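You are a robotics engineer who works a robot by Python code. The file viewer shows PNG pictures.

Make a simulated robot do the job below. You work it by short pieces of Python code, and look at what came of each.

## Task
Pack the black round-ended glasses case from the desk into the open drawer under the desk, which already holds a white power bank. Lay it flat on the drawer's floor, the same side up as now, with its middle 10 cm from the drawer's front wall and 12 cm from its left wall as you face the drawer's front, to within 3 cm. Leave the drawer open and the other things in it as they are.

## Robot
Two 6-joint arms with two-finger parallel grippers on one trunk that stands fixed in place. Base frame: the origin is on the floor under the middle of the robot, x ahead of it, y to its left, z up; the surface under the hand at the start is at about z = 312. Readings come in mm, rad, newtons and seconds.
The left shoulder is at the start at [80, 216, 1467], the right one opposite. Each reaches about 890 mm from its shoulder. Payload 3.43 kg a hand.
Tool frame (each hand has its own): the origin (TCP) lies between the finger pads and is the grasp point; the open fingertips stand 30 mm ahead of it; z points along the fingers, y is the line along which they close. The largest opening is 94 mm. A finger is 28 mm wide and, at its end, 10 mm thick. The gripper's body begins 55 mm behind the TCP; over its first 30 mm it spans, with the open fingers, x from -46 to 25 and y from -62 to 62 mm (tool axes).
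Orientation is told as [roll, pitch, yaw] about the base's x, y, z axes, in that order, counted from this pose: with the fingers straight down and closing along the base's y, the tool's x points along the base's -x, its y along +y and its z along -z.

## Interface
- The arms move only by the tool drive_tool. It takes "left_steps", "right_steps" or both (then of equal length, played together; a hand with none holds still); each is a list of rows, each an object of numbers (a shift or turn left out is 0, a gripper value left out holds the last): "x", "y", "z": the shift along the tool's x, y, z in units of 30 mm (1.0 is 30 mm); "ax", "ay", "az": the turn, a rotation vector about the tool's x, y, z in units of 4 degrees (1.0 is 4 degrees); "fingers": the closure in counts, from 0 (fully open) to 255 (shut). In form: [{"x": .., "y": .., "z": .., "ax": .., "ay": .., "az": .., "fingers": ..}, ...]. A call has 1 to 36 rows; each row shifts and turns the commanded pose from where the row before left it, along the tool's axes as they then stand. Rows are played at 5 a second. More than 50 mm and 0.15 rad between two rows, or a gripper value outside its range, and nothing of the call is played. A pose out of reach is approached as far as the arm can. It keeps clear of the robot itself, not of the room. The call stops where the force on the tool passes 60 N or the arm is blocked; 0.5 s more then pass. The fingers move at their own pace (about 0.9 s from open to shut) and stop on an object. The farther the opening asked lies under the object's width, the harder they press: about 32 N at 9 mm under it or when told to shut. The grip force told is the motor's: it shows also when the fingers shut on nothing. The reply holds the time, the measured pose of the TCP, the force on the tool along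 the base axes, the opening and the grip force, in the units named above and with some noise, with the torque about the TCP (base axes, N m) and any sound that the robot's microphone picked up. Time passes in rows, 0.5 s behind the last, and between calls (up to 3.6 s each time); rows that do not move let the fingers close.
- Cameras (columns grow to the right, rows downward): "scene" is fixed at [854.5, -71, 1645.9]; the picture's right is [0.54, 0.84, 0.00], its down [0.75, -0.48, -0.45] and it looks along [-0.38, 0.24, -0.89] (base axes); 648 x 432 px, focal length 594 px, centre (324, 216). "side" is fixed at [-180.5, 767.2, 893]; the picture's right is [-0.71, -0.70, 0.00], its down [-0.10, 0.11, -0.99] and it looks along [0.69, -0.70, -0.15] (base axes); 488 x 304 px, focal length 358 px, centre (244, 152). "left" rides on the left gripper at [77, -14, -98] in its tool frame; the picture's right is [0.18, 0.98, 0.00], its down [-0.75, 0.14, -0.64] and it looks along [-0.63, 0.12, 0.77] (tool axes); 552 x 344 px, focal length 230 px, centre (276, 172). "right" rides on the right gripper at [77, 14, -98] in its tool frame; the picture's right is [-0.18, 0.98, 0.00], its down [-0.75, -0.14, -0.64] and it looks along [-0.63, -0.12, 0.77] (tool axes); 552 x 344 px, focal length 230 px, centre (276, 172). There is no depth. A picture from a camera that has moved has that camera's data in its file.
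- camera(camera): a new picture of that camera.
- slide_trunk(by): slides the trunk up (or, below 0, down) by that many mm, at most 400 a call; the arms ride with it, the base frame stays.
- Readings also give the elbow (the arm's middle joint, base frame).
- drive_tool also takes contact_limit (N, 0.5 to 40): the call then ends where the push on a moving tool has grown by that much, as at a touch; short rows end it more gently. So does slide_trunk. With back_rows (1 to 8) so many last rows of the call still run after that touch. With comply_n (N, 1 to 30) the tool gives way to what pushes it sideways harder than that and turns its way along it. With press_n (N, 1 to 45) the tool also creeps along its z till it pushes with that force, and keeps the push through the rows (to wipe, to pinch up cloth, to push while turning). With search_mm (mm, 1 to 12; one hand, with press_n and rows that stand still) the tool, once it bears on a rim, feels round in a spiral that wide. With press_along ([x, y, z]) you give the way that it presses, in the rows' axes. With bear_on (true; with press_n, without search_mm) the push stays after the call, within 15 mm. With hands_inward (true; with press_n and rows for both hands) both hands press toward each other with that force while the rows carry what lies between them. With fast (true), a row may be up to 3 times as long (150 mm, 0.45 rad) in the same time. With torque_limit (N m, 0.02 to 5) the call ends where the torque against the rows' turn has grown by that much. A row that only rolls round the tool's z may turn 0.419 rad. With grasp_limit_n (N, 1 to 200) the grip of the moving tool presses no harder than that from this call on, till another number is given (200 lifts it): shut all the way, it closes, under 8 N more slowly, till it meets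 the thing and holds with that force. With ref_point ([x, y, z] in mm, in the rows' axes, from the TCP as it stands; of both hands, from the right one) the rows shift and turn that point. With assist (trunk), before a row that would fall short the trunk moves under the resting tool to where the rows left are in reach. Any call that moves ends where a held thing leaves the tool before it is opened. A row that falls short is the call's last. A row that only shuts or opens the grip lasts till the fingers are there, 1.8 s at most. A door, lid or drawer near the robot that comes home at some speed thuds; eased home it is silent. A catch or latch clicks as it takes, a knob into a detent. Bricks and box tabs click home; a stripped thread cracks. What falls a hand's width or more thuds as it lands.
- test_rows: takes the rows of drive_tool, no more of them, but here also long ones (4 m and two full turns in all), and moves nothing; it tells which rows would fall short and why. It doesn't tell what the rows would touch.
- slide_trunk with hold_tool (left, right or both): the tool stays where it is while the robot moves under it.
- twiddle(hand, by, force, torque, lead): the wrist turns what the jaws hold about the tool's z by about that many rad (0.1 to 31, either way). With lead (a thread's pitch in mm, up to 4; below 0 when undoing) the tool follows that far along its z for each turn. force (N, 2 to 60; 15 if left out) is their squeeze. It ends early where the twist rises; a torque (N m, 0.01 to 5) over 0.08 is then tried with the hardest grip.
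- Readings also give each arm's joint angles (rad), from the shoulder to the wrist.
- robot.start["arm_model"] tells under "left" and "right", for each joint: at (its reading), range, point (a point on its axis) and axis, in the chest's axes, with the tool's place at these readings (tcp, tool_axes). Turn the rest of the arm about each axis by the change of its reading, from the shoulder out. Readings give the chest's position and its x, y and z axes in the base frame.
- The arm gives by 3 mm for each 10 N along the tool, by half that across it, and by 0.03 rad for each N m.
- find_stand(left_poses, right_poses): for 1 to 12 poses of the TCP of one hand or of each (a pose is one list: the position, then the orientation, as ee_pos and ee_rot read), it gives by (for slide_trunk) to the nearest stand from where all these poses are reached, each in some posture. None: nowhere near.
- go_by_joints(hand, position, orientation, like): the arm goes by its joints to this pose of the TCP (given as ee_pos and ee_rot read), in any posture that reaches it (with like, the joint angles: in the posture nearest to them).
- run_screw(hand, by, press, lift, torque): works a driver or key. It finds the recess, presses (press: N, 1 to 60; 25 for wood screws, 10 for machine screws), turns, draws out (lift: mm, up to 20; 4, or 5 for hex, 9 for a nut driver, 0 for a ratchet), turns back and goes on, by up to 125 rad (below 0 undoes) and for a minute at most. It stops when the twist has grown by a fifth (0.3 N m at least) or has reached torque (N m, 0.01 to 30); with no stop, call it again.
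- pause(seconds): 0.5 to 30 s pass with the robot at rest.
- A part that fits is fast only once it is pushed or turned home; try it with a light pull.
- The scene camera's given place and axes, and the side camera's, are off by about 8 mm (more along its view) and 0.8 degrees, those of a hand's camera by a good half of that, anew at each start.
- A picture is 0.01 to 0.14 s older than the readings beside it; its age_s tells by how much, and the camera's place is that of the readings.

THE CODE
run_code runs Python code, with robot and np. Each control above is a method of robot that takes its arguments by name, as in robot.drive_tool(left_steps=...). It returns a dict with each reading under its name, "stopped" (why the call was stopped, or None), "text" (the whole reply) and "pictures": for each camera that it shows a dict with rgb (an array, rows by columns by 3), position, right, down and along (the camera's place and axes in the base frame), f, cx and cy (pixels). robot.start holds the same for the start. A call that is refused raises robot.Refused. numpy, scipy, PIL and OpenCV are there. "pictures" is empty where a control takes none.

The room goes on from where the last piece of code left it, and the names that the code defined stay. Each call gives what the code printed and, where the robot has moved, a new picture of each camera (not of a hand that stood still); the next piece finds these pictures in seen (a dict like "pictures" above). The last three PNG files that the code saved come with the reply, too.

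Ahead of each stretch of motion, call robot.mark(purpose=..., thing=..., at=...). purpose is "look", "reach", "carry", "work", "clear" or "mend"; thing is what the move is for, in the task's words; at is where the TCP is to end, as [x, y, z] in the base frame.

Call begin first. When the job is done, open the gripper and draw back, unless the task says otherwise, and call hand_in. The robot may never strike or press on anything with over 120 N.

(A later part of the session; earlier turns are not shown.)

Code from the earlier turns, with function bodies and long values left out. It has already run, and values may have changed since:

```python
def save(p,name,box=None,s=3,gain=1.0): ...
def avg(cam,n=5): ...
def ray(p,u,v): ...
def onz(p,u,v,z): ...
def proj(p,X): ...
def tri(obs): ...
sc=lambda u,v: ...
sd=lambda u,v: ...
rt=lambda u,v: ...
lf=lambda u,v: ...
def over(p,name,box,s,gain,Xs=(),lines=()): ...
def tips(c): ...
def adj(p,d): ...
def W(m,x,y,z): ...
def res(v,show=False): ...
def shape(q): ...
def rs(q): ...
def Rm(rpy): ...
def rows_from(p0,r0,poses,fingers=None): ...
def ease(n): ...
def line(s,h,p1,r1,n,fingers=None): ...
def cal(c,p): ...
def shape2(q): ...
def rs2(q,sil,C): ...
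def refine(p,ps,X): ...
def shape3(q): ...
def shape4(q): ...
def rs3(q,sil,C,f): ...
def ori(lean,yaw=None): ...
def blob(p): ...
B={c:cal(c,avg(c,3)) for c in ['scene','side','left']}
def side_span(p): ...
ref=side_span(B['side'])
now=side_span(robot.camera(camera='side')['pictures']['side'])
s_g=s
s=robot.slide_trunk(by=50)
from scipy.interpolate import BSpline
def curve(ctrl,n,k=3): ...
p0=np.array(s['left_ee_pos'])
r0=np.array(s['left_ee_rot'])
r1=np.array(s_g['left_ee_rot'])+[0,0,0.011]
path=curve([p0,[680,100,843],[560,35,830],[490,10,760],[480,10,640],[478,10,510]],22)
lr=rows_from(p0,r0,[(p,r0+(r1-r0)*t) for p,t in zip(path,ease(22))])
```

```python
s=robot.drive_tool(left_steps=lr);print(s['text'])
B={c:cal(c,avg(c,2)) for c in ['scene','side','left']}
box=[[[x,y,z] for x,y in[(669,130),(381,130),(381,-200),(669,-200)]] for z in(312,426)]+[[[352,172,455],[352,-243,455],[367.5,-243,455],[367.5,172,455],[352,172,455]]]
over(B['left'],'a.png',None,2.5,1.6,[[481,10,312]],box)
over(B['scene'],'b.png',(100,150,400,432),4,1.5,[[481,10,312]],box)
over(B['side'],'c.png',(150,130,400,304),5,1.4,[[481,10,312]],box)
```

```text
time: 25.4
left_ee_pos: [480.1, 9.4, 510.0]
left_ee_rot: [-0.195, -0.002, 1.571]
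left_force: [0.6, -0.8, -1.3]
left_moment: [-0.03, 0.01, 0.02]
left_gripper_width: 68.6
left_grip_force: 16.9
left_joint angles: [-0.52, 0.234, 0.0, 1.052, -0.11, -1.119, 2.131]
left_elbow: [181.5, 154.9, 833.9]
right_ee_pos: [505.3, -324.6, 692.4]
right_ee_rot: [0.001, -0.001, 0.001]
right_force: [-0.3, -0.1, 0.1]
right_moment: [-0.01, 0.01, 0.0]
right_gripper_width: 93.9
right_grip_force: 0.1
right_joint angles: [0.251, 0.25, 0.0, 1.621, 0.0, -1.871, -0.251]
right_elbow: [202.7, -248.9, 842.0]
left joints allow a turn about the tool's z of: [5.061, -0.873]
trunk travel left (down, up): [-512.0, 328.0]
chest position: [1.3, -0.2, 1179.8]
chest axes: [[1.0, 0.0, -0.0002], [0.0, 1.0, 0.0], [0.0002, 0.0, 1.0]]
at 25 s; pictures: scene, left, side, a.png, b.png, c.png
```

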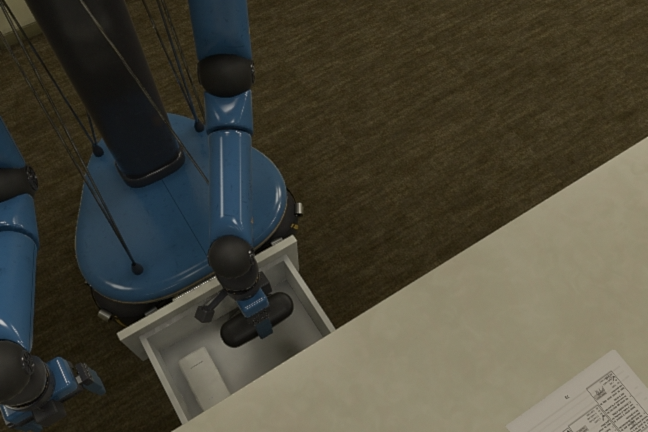

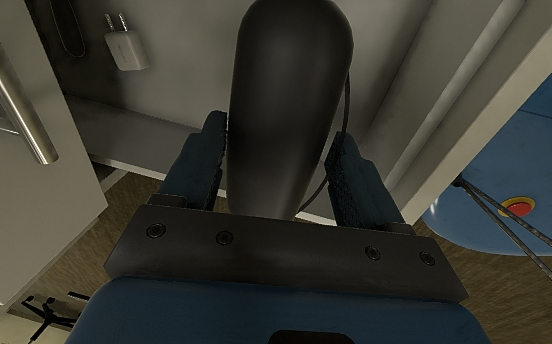

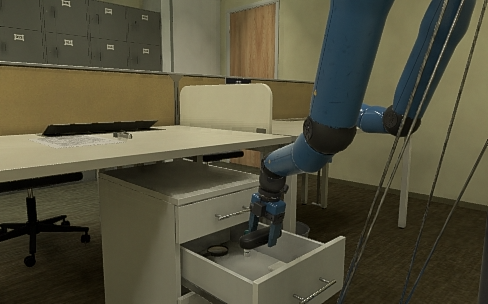

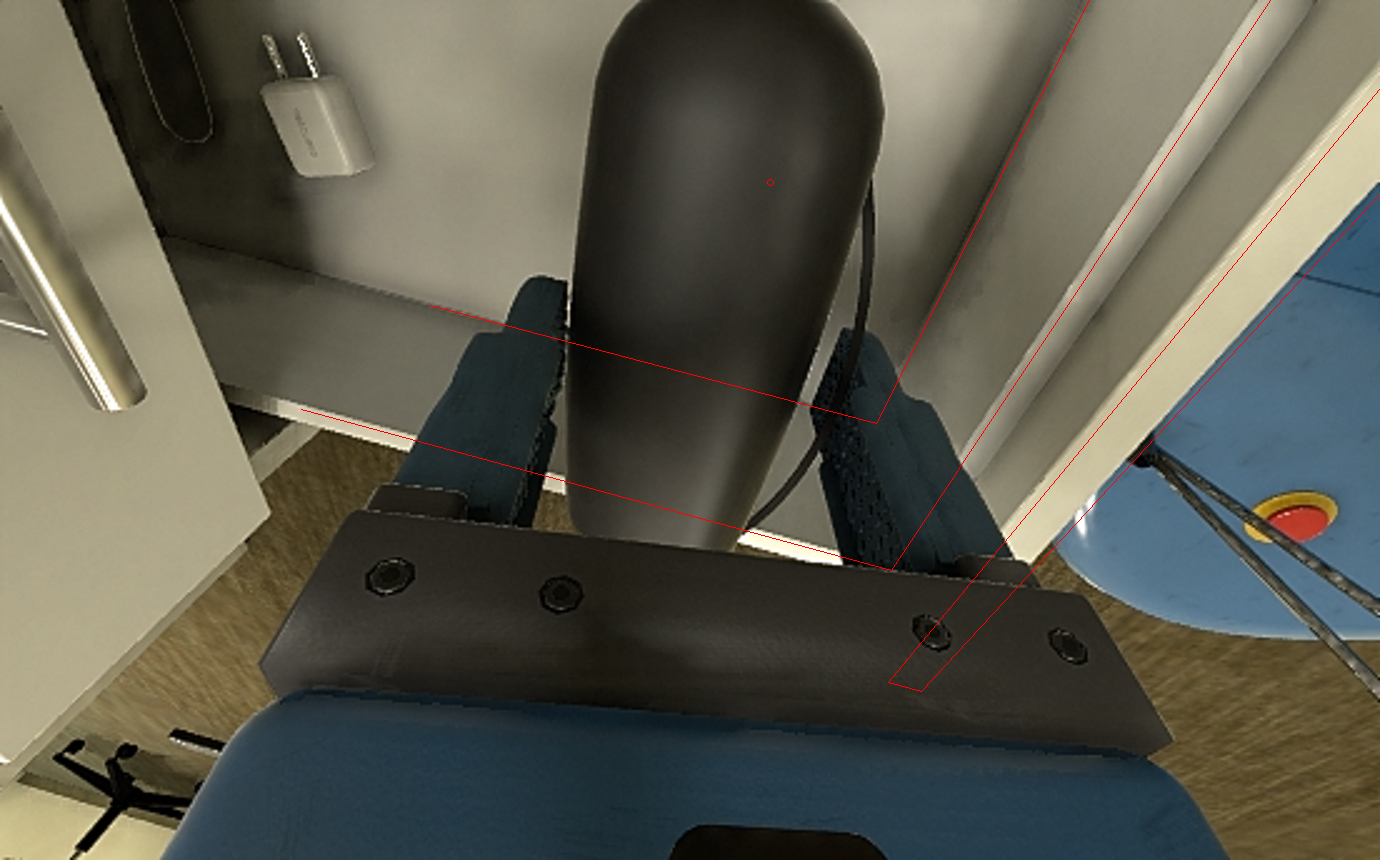

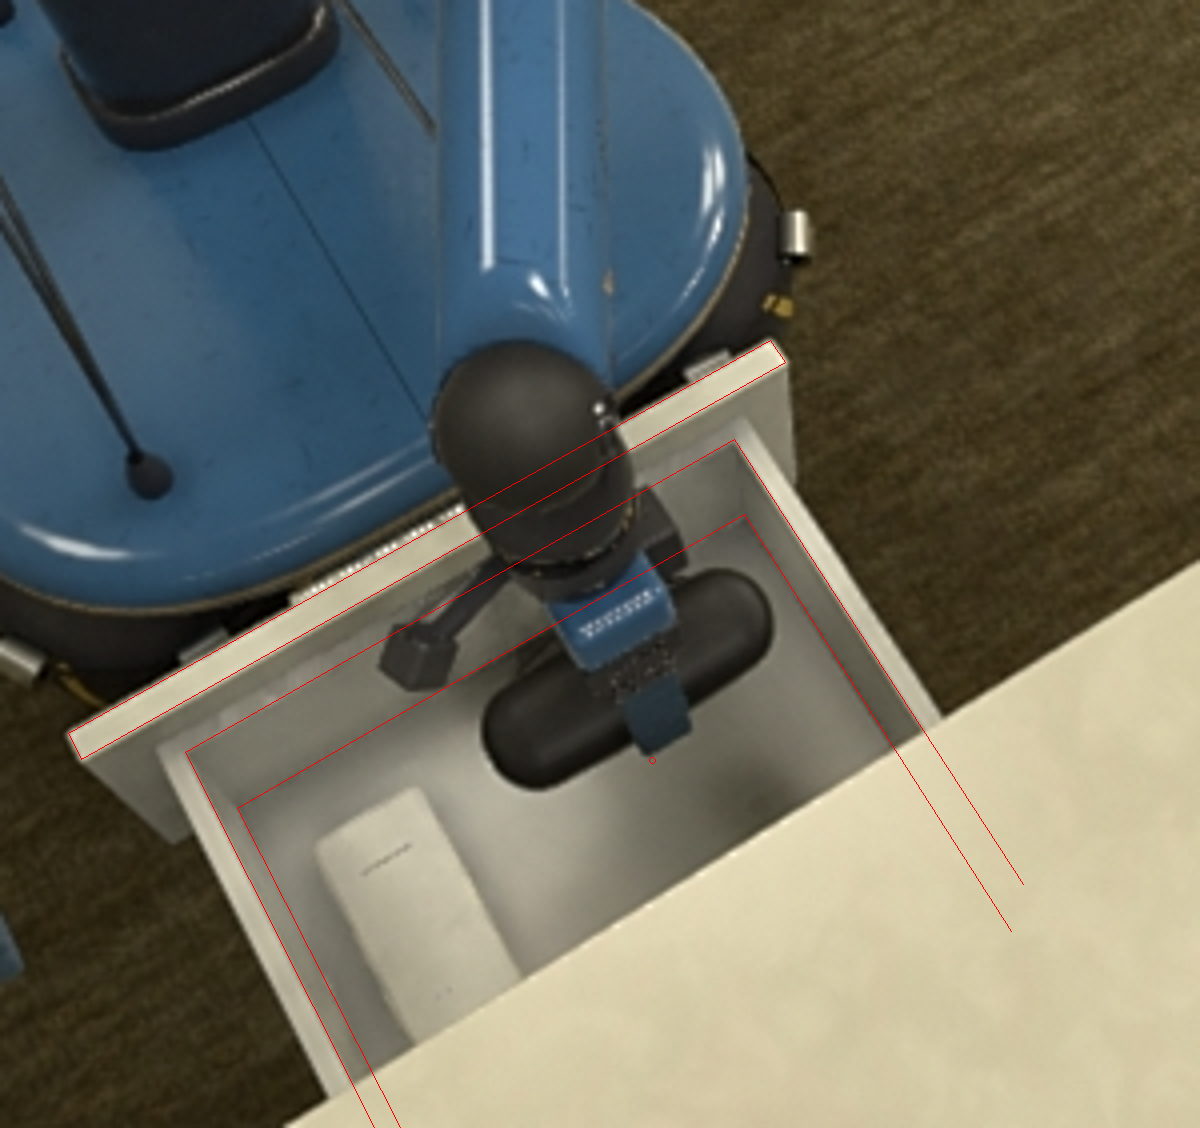

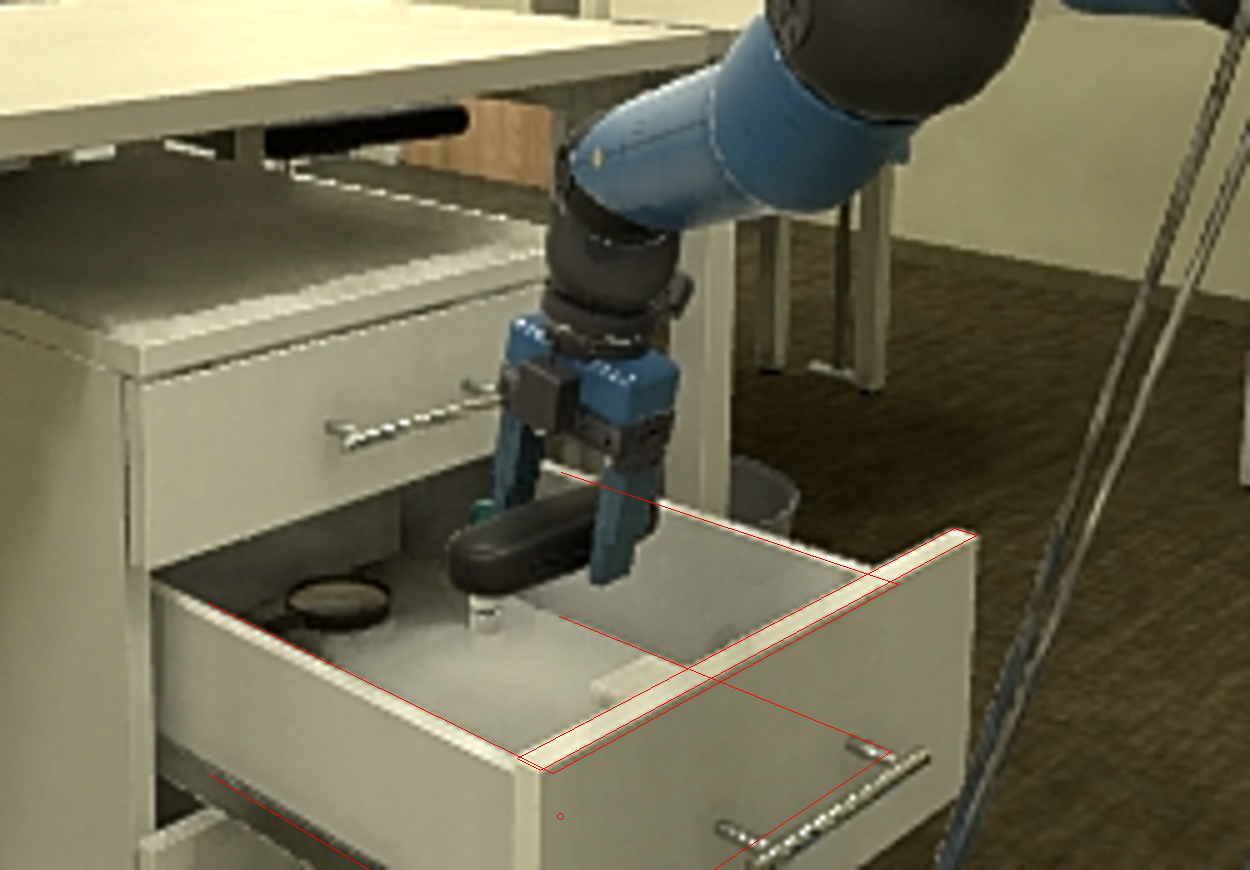

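```python
robot.mark(purpose='carry',thing='black round-ended glasses case',at=[478,10,355])
s=robot.slide_trunk(by=-135);print(s['left_ee_pos'],s['left_force'],s['stopped'])
if not s['stopped']:
    p0=np.array(s['left_ee_pos']);r0=np.array(s['left_ee_rot']);p1=np.array([478.5,9.6,349])
    ts=[.2,.4,.55,.66,.74,.80,.85,.9,.95,1]
    s=robot.drive_tool(left_steps=rows_from(p0,r0,[(p0+(p1-p0)*t,r0) for t in ts]),contact_limit=3);print(s['text'])
```

```text
[479.2, 10.8, 376.8] [-0.5, -0.4, -1.5] None
time: 29.7
left_ee_pos: [478.3, 8.5, 354.9]
left_ee_rot: [-0.195, -0.002, 1.571]
left_force: [0.1, -0.2, -0.7]
left_moment: [0.01, 0.01, 0.0]
left_gripper_width: 68.6
left_grip_force: 17.0
left_joint angles: [-0.524, 0.271, 0.0, 0.925, -0.115, -1.028, 2.145]
left_elbow: [196.1, 151.9, 708.2]
right_ee_pos: [507.0, -324.4, 557.5]
right_ee_rot: [0.001, -0.001, 0.001]
right_force: [-0.2, 0.2, -0.2]
right_moment: [-0.02, 0.01, 0.02]
right_gripper_width: 93.9
right_grip_force: 0.0
right_joint angles: [0.251, 0.25, 0.0, 1.621, 0.0, -1.871, -0.25]
right_elbow: [201.7, -243.8, 704.6]
left joints allow a turn about the tool's z of: [5.061, -0.873]
trunk travel left (down, up): [-378.0, 462.0]
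chest position: [-0.5, -0.0, 1046.6]
chest axes: [[1.0, 0.0, 0.0], [0.0, 1.0, 0.0001], [0.0, -0.0001, 1.0]]
stopped in row 8 (left hand): the force on the tool changed by as much as was asked; the commanded pose now lies on the row's line, as far along as the tool got
at 30 s; pictures: scene, right, left, side
```

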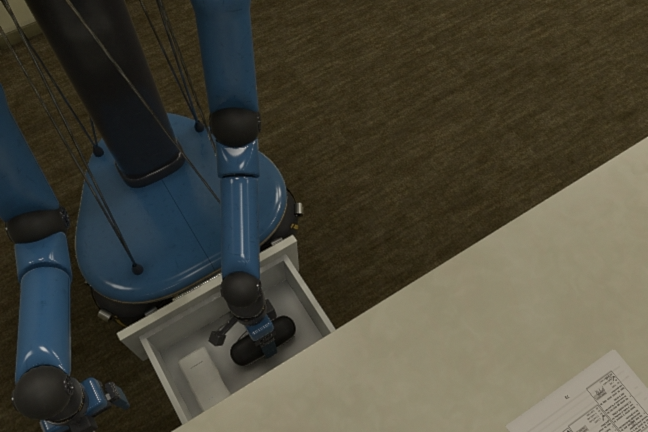

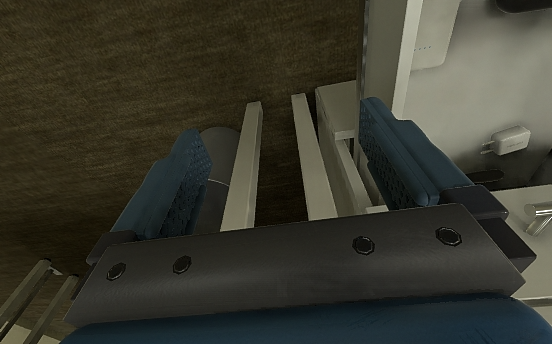

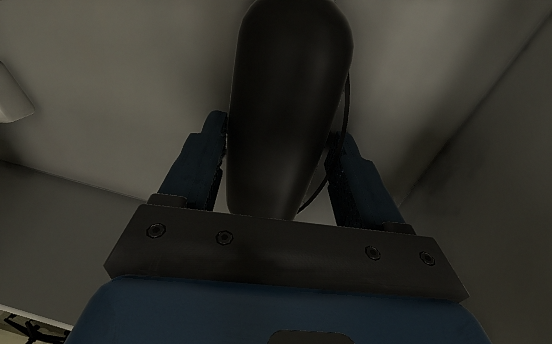

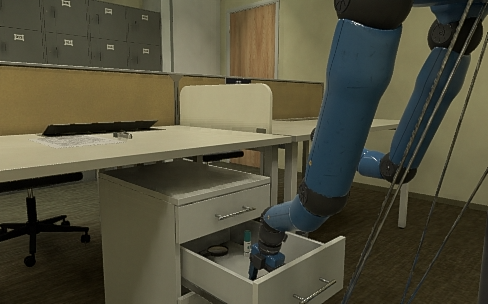

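```python
up=line(s,'left',[478,9,600],s['left_ee_rot'],11)
for r in up[5:]: r['fingers']=0
lr=[{'fingers':15}]+up
t=robot.test_rows(left_steps=lr)['text'];print(t)
if t.startswith('every'):
    robot.mark(purpose='clear',thing='black round-ended glasses case',at=[478,9,600])
    s=robot.drive_tool(left_steps=lr);print(s['text'])
B={c:cal(c,avg(c,3)) for c in ['scene','side','left','right']}
ring=shape4([487,9,0,79.3,29.4,36,14,29.5,314]).reshape(96,25,3)[:,12]
over(B['left'],'a.png',None,2.5,1.6,[[483,10,332]],box+[ring])
over(B['scene'],'b.png',(110,230,350,432),5,1.7,[[483,10,332]],box+[ring])
save(B['side'],'c.png',(150,200,370,304),6,1.7)
```

```text
every row is in reach
time: 32.8
left_ee_pos: [479.4, 9.7, 599.5]
left_ee_rot: [-0.197, 0.001, 1.57]
left_force: [-0.6, 0.2, 0.3]
left_moment: [0.05, 0.02, 0.01]
left_gripper_width: 93.9
left_grip_force: 0.1
left_joint angles: [-0.52, 0.204, 0.0, 1.808, -0.101, -1.838, 2.054]
left_elbow: [174.2, 160.0, 697.1]
right_ee_pos: [507.1, -324.4, 557.4]
right_ee_rot: [0.001, -0.001, 0.001]
right_force: [0.0, 0.3, 0.0]
right_moment: [0.0, 0.01, -0.02]
right_gripper_width: 93.9
right_grip_force: 0.1
right_joint angles: [0.251, 0.25, 0.0, 1.621, 0.0, -1.871, -0.25]
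right_elbow: [201.7, -243.8, 704.6]
left joints allow a turn about the tool's z of: [5.061, -0.873]
trunk travel left (down, up): [-378.0, 462.0]
chest position: [-0.4, -0.0, 1046.6]
chest axes: [[1.0, 0.0, -0.0002], [0.0, 1.0, 0.0001], [0.0002, -0.0001, 1.0]]
at 33 s; pictures: scene, left, side, a.png, b.png, c.png
```

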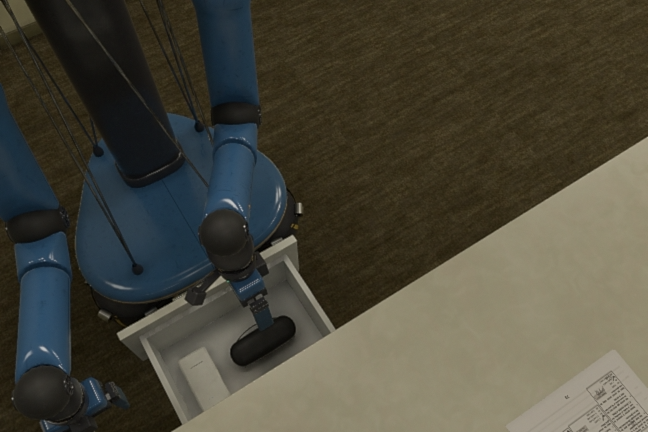

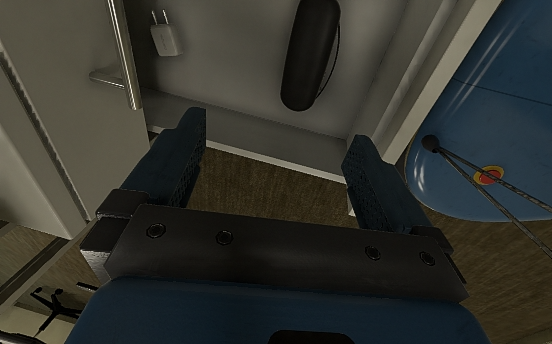

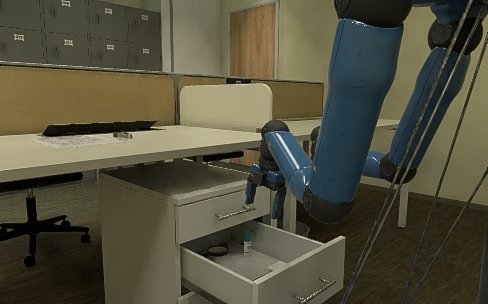

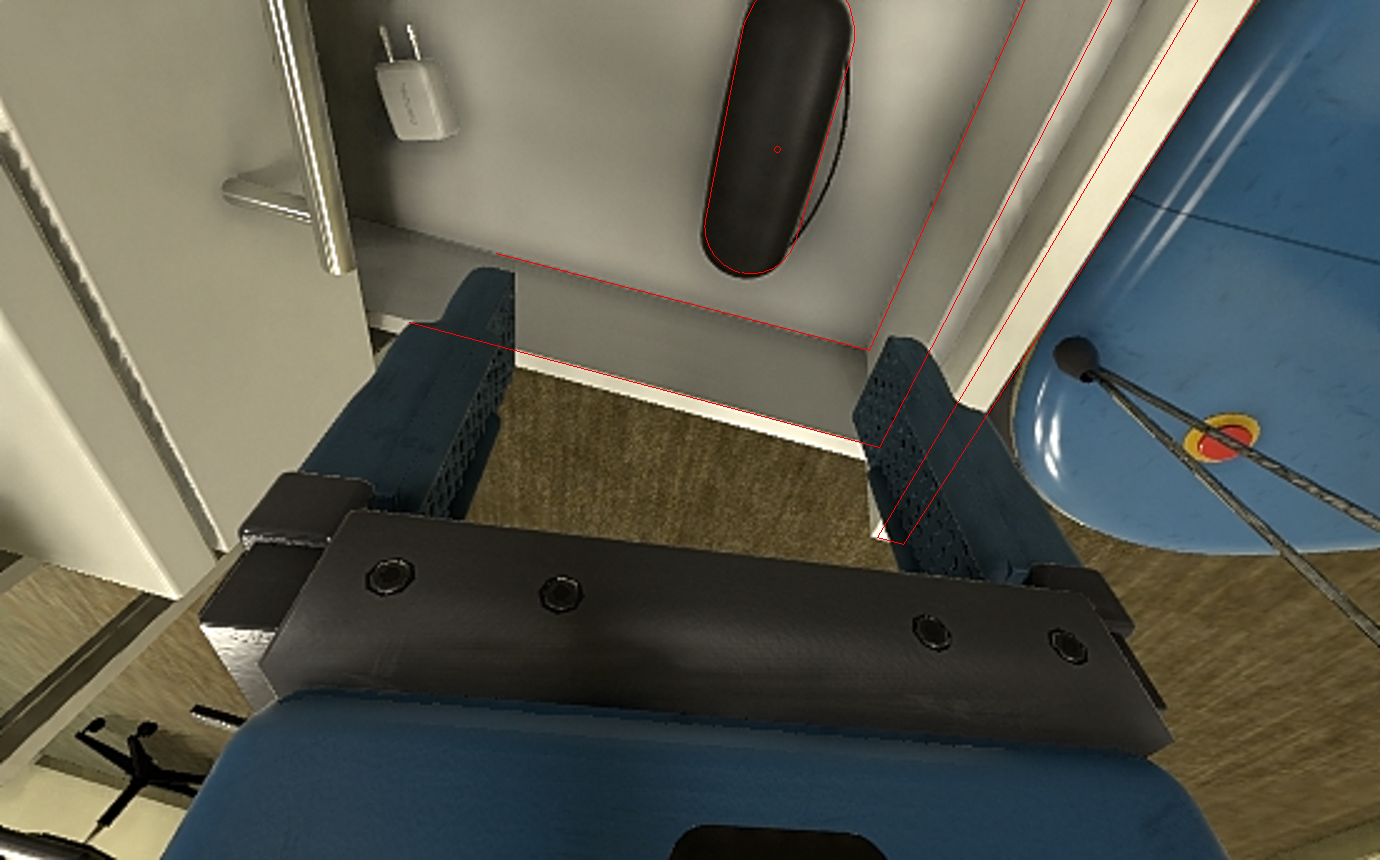

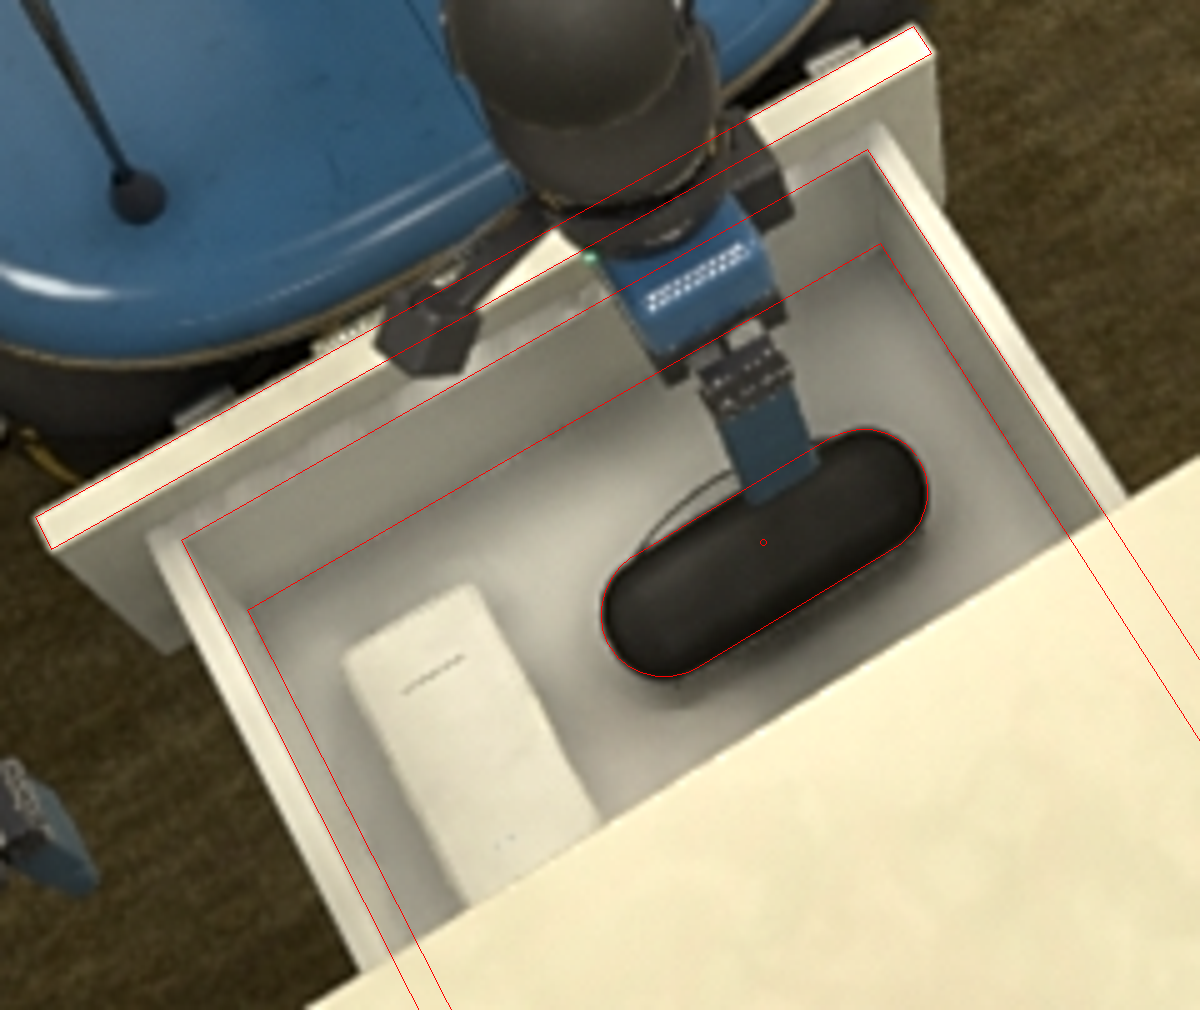

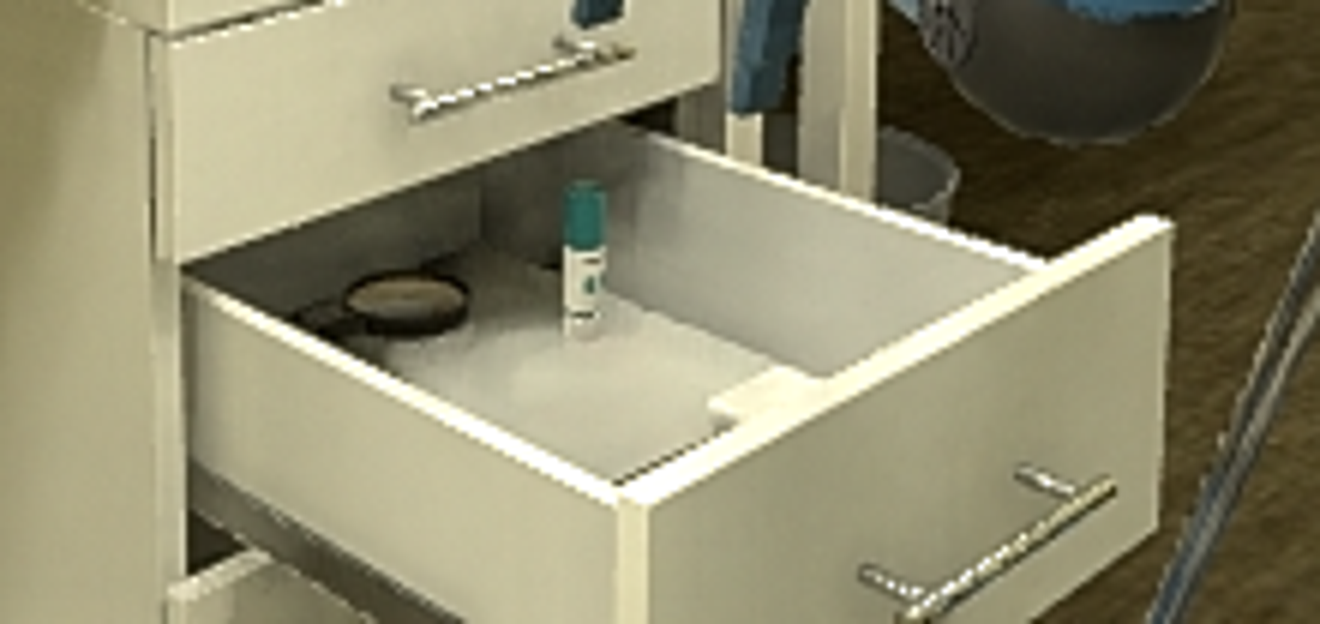

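```python
s=robot.pause(seconds=2)
p=cal('scene',avg('scene',2))
over(p,'b.png',(110,230,350,432),5,1.7,[[483,10,332]],box+[ring])
```

```text
at 35 s; pictures: scene, side, b.png
```

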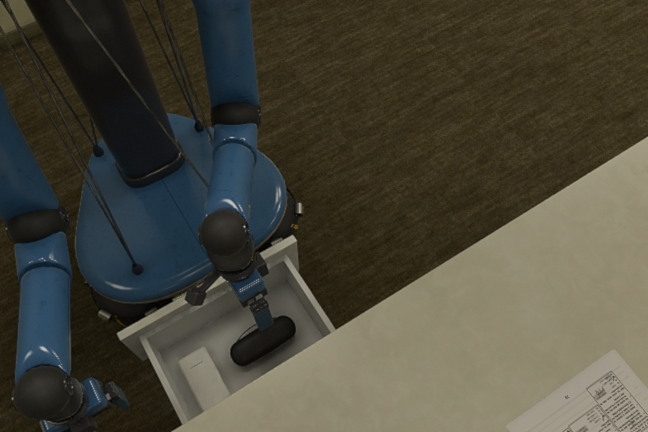

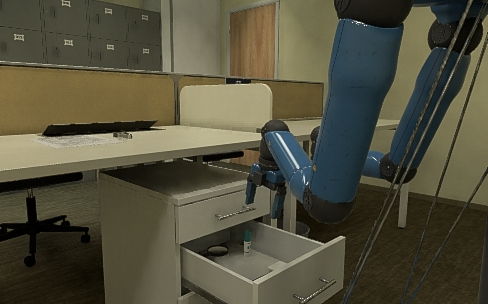

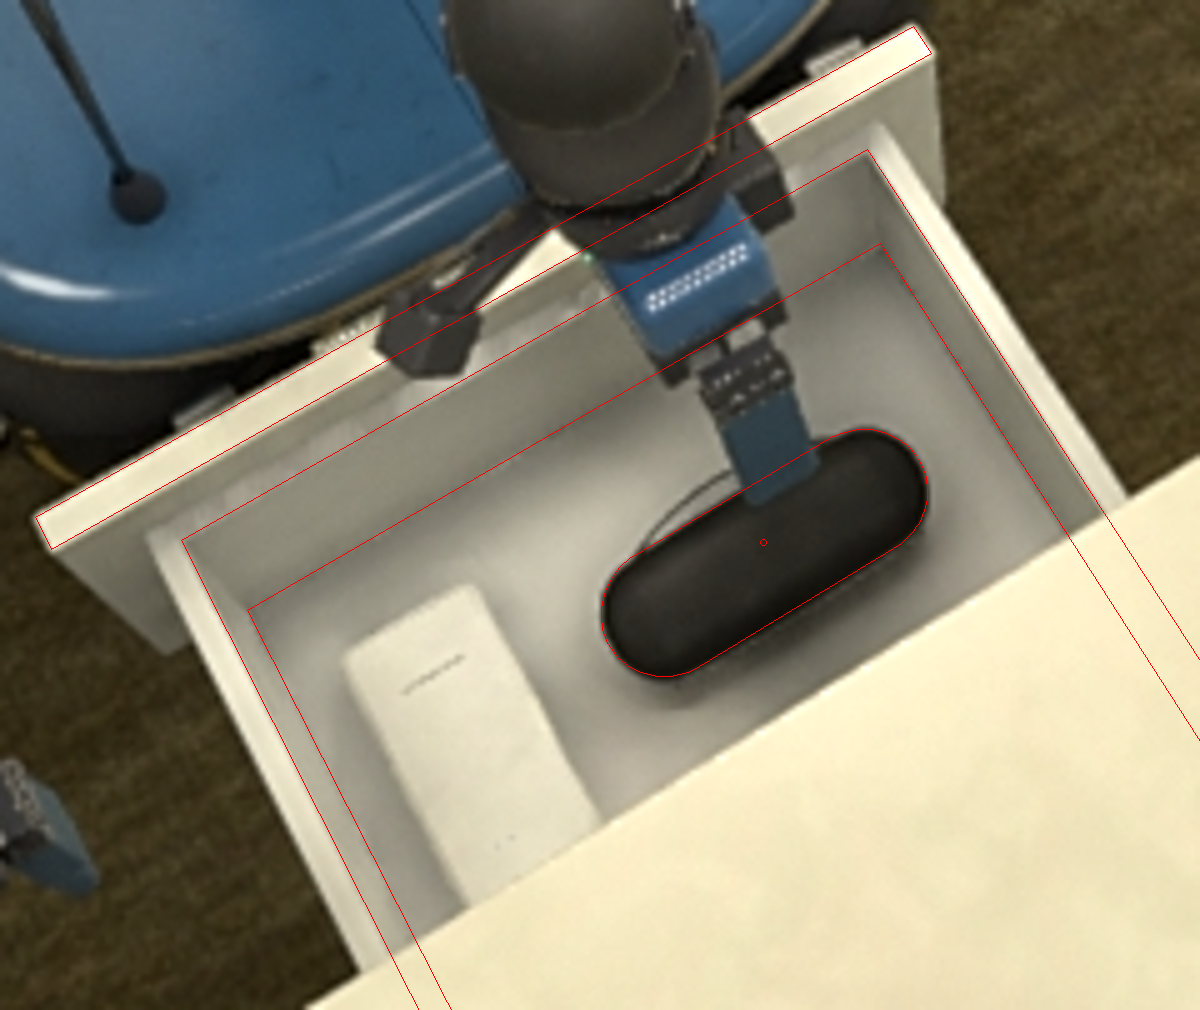

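Request:
hand_in()

```text
Handed in.
```

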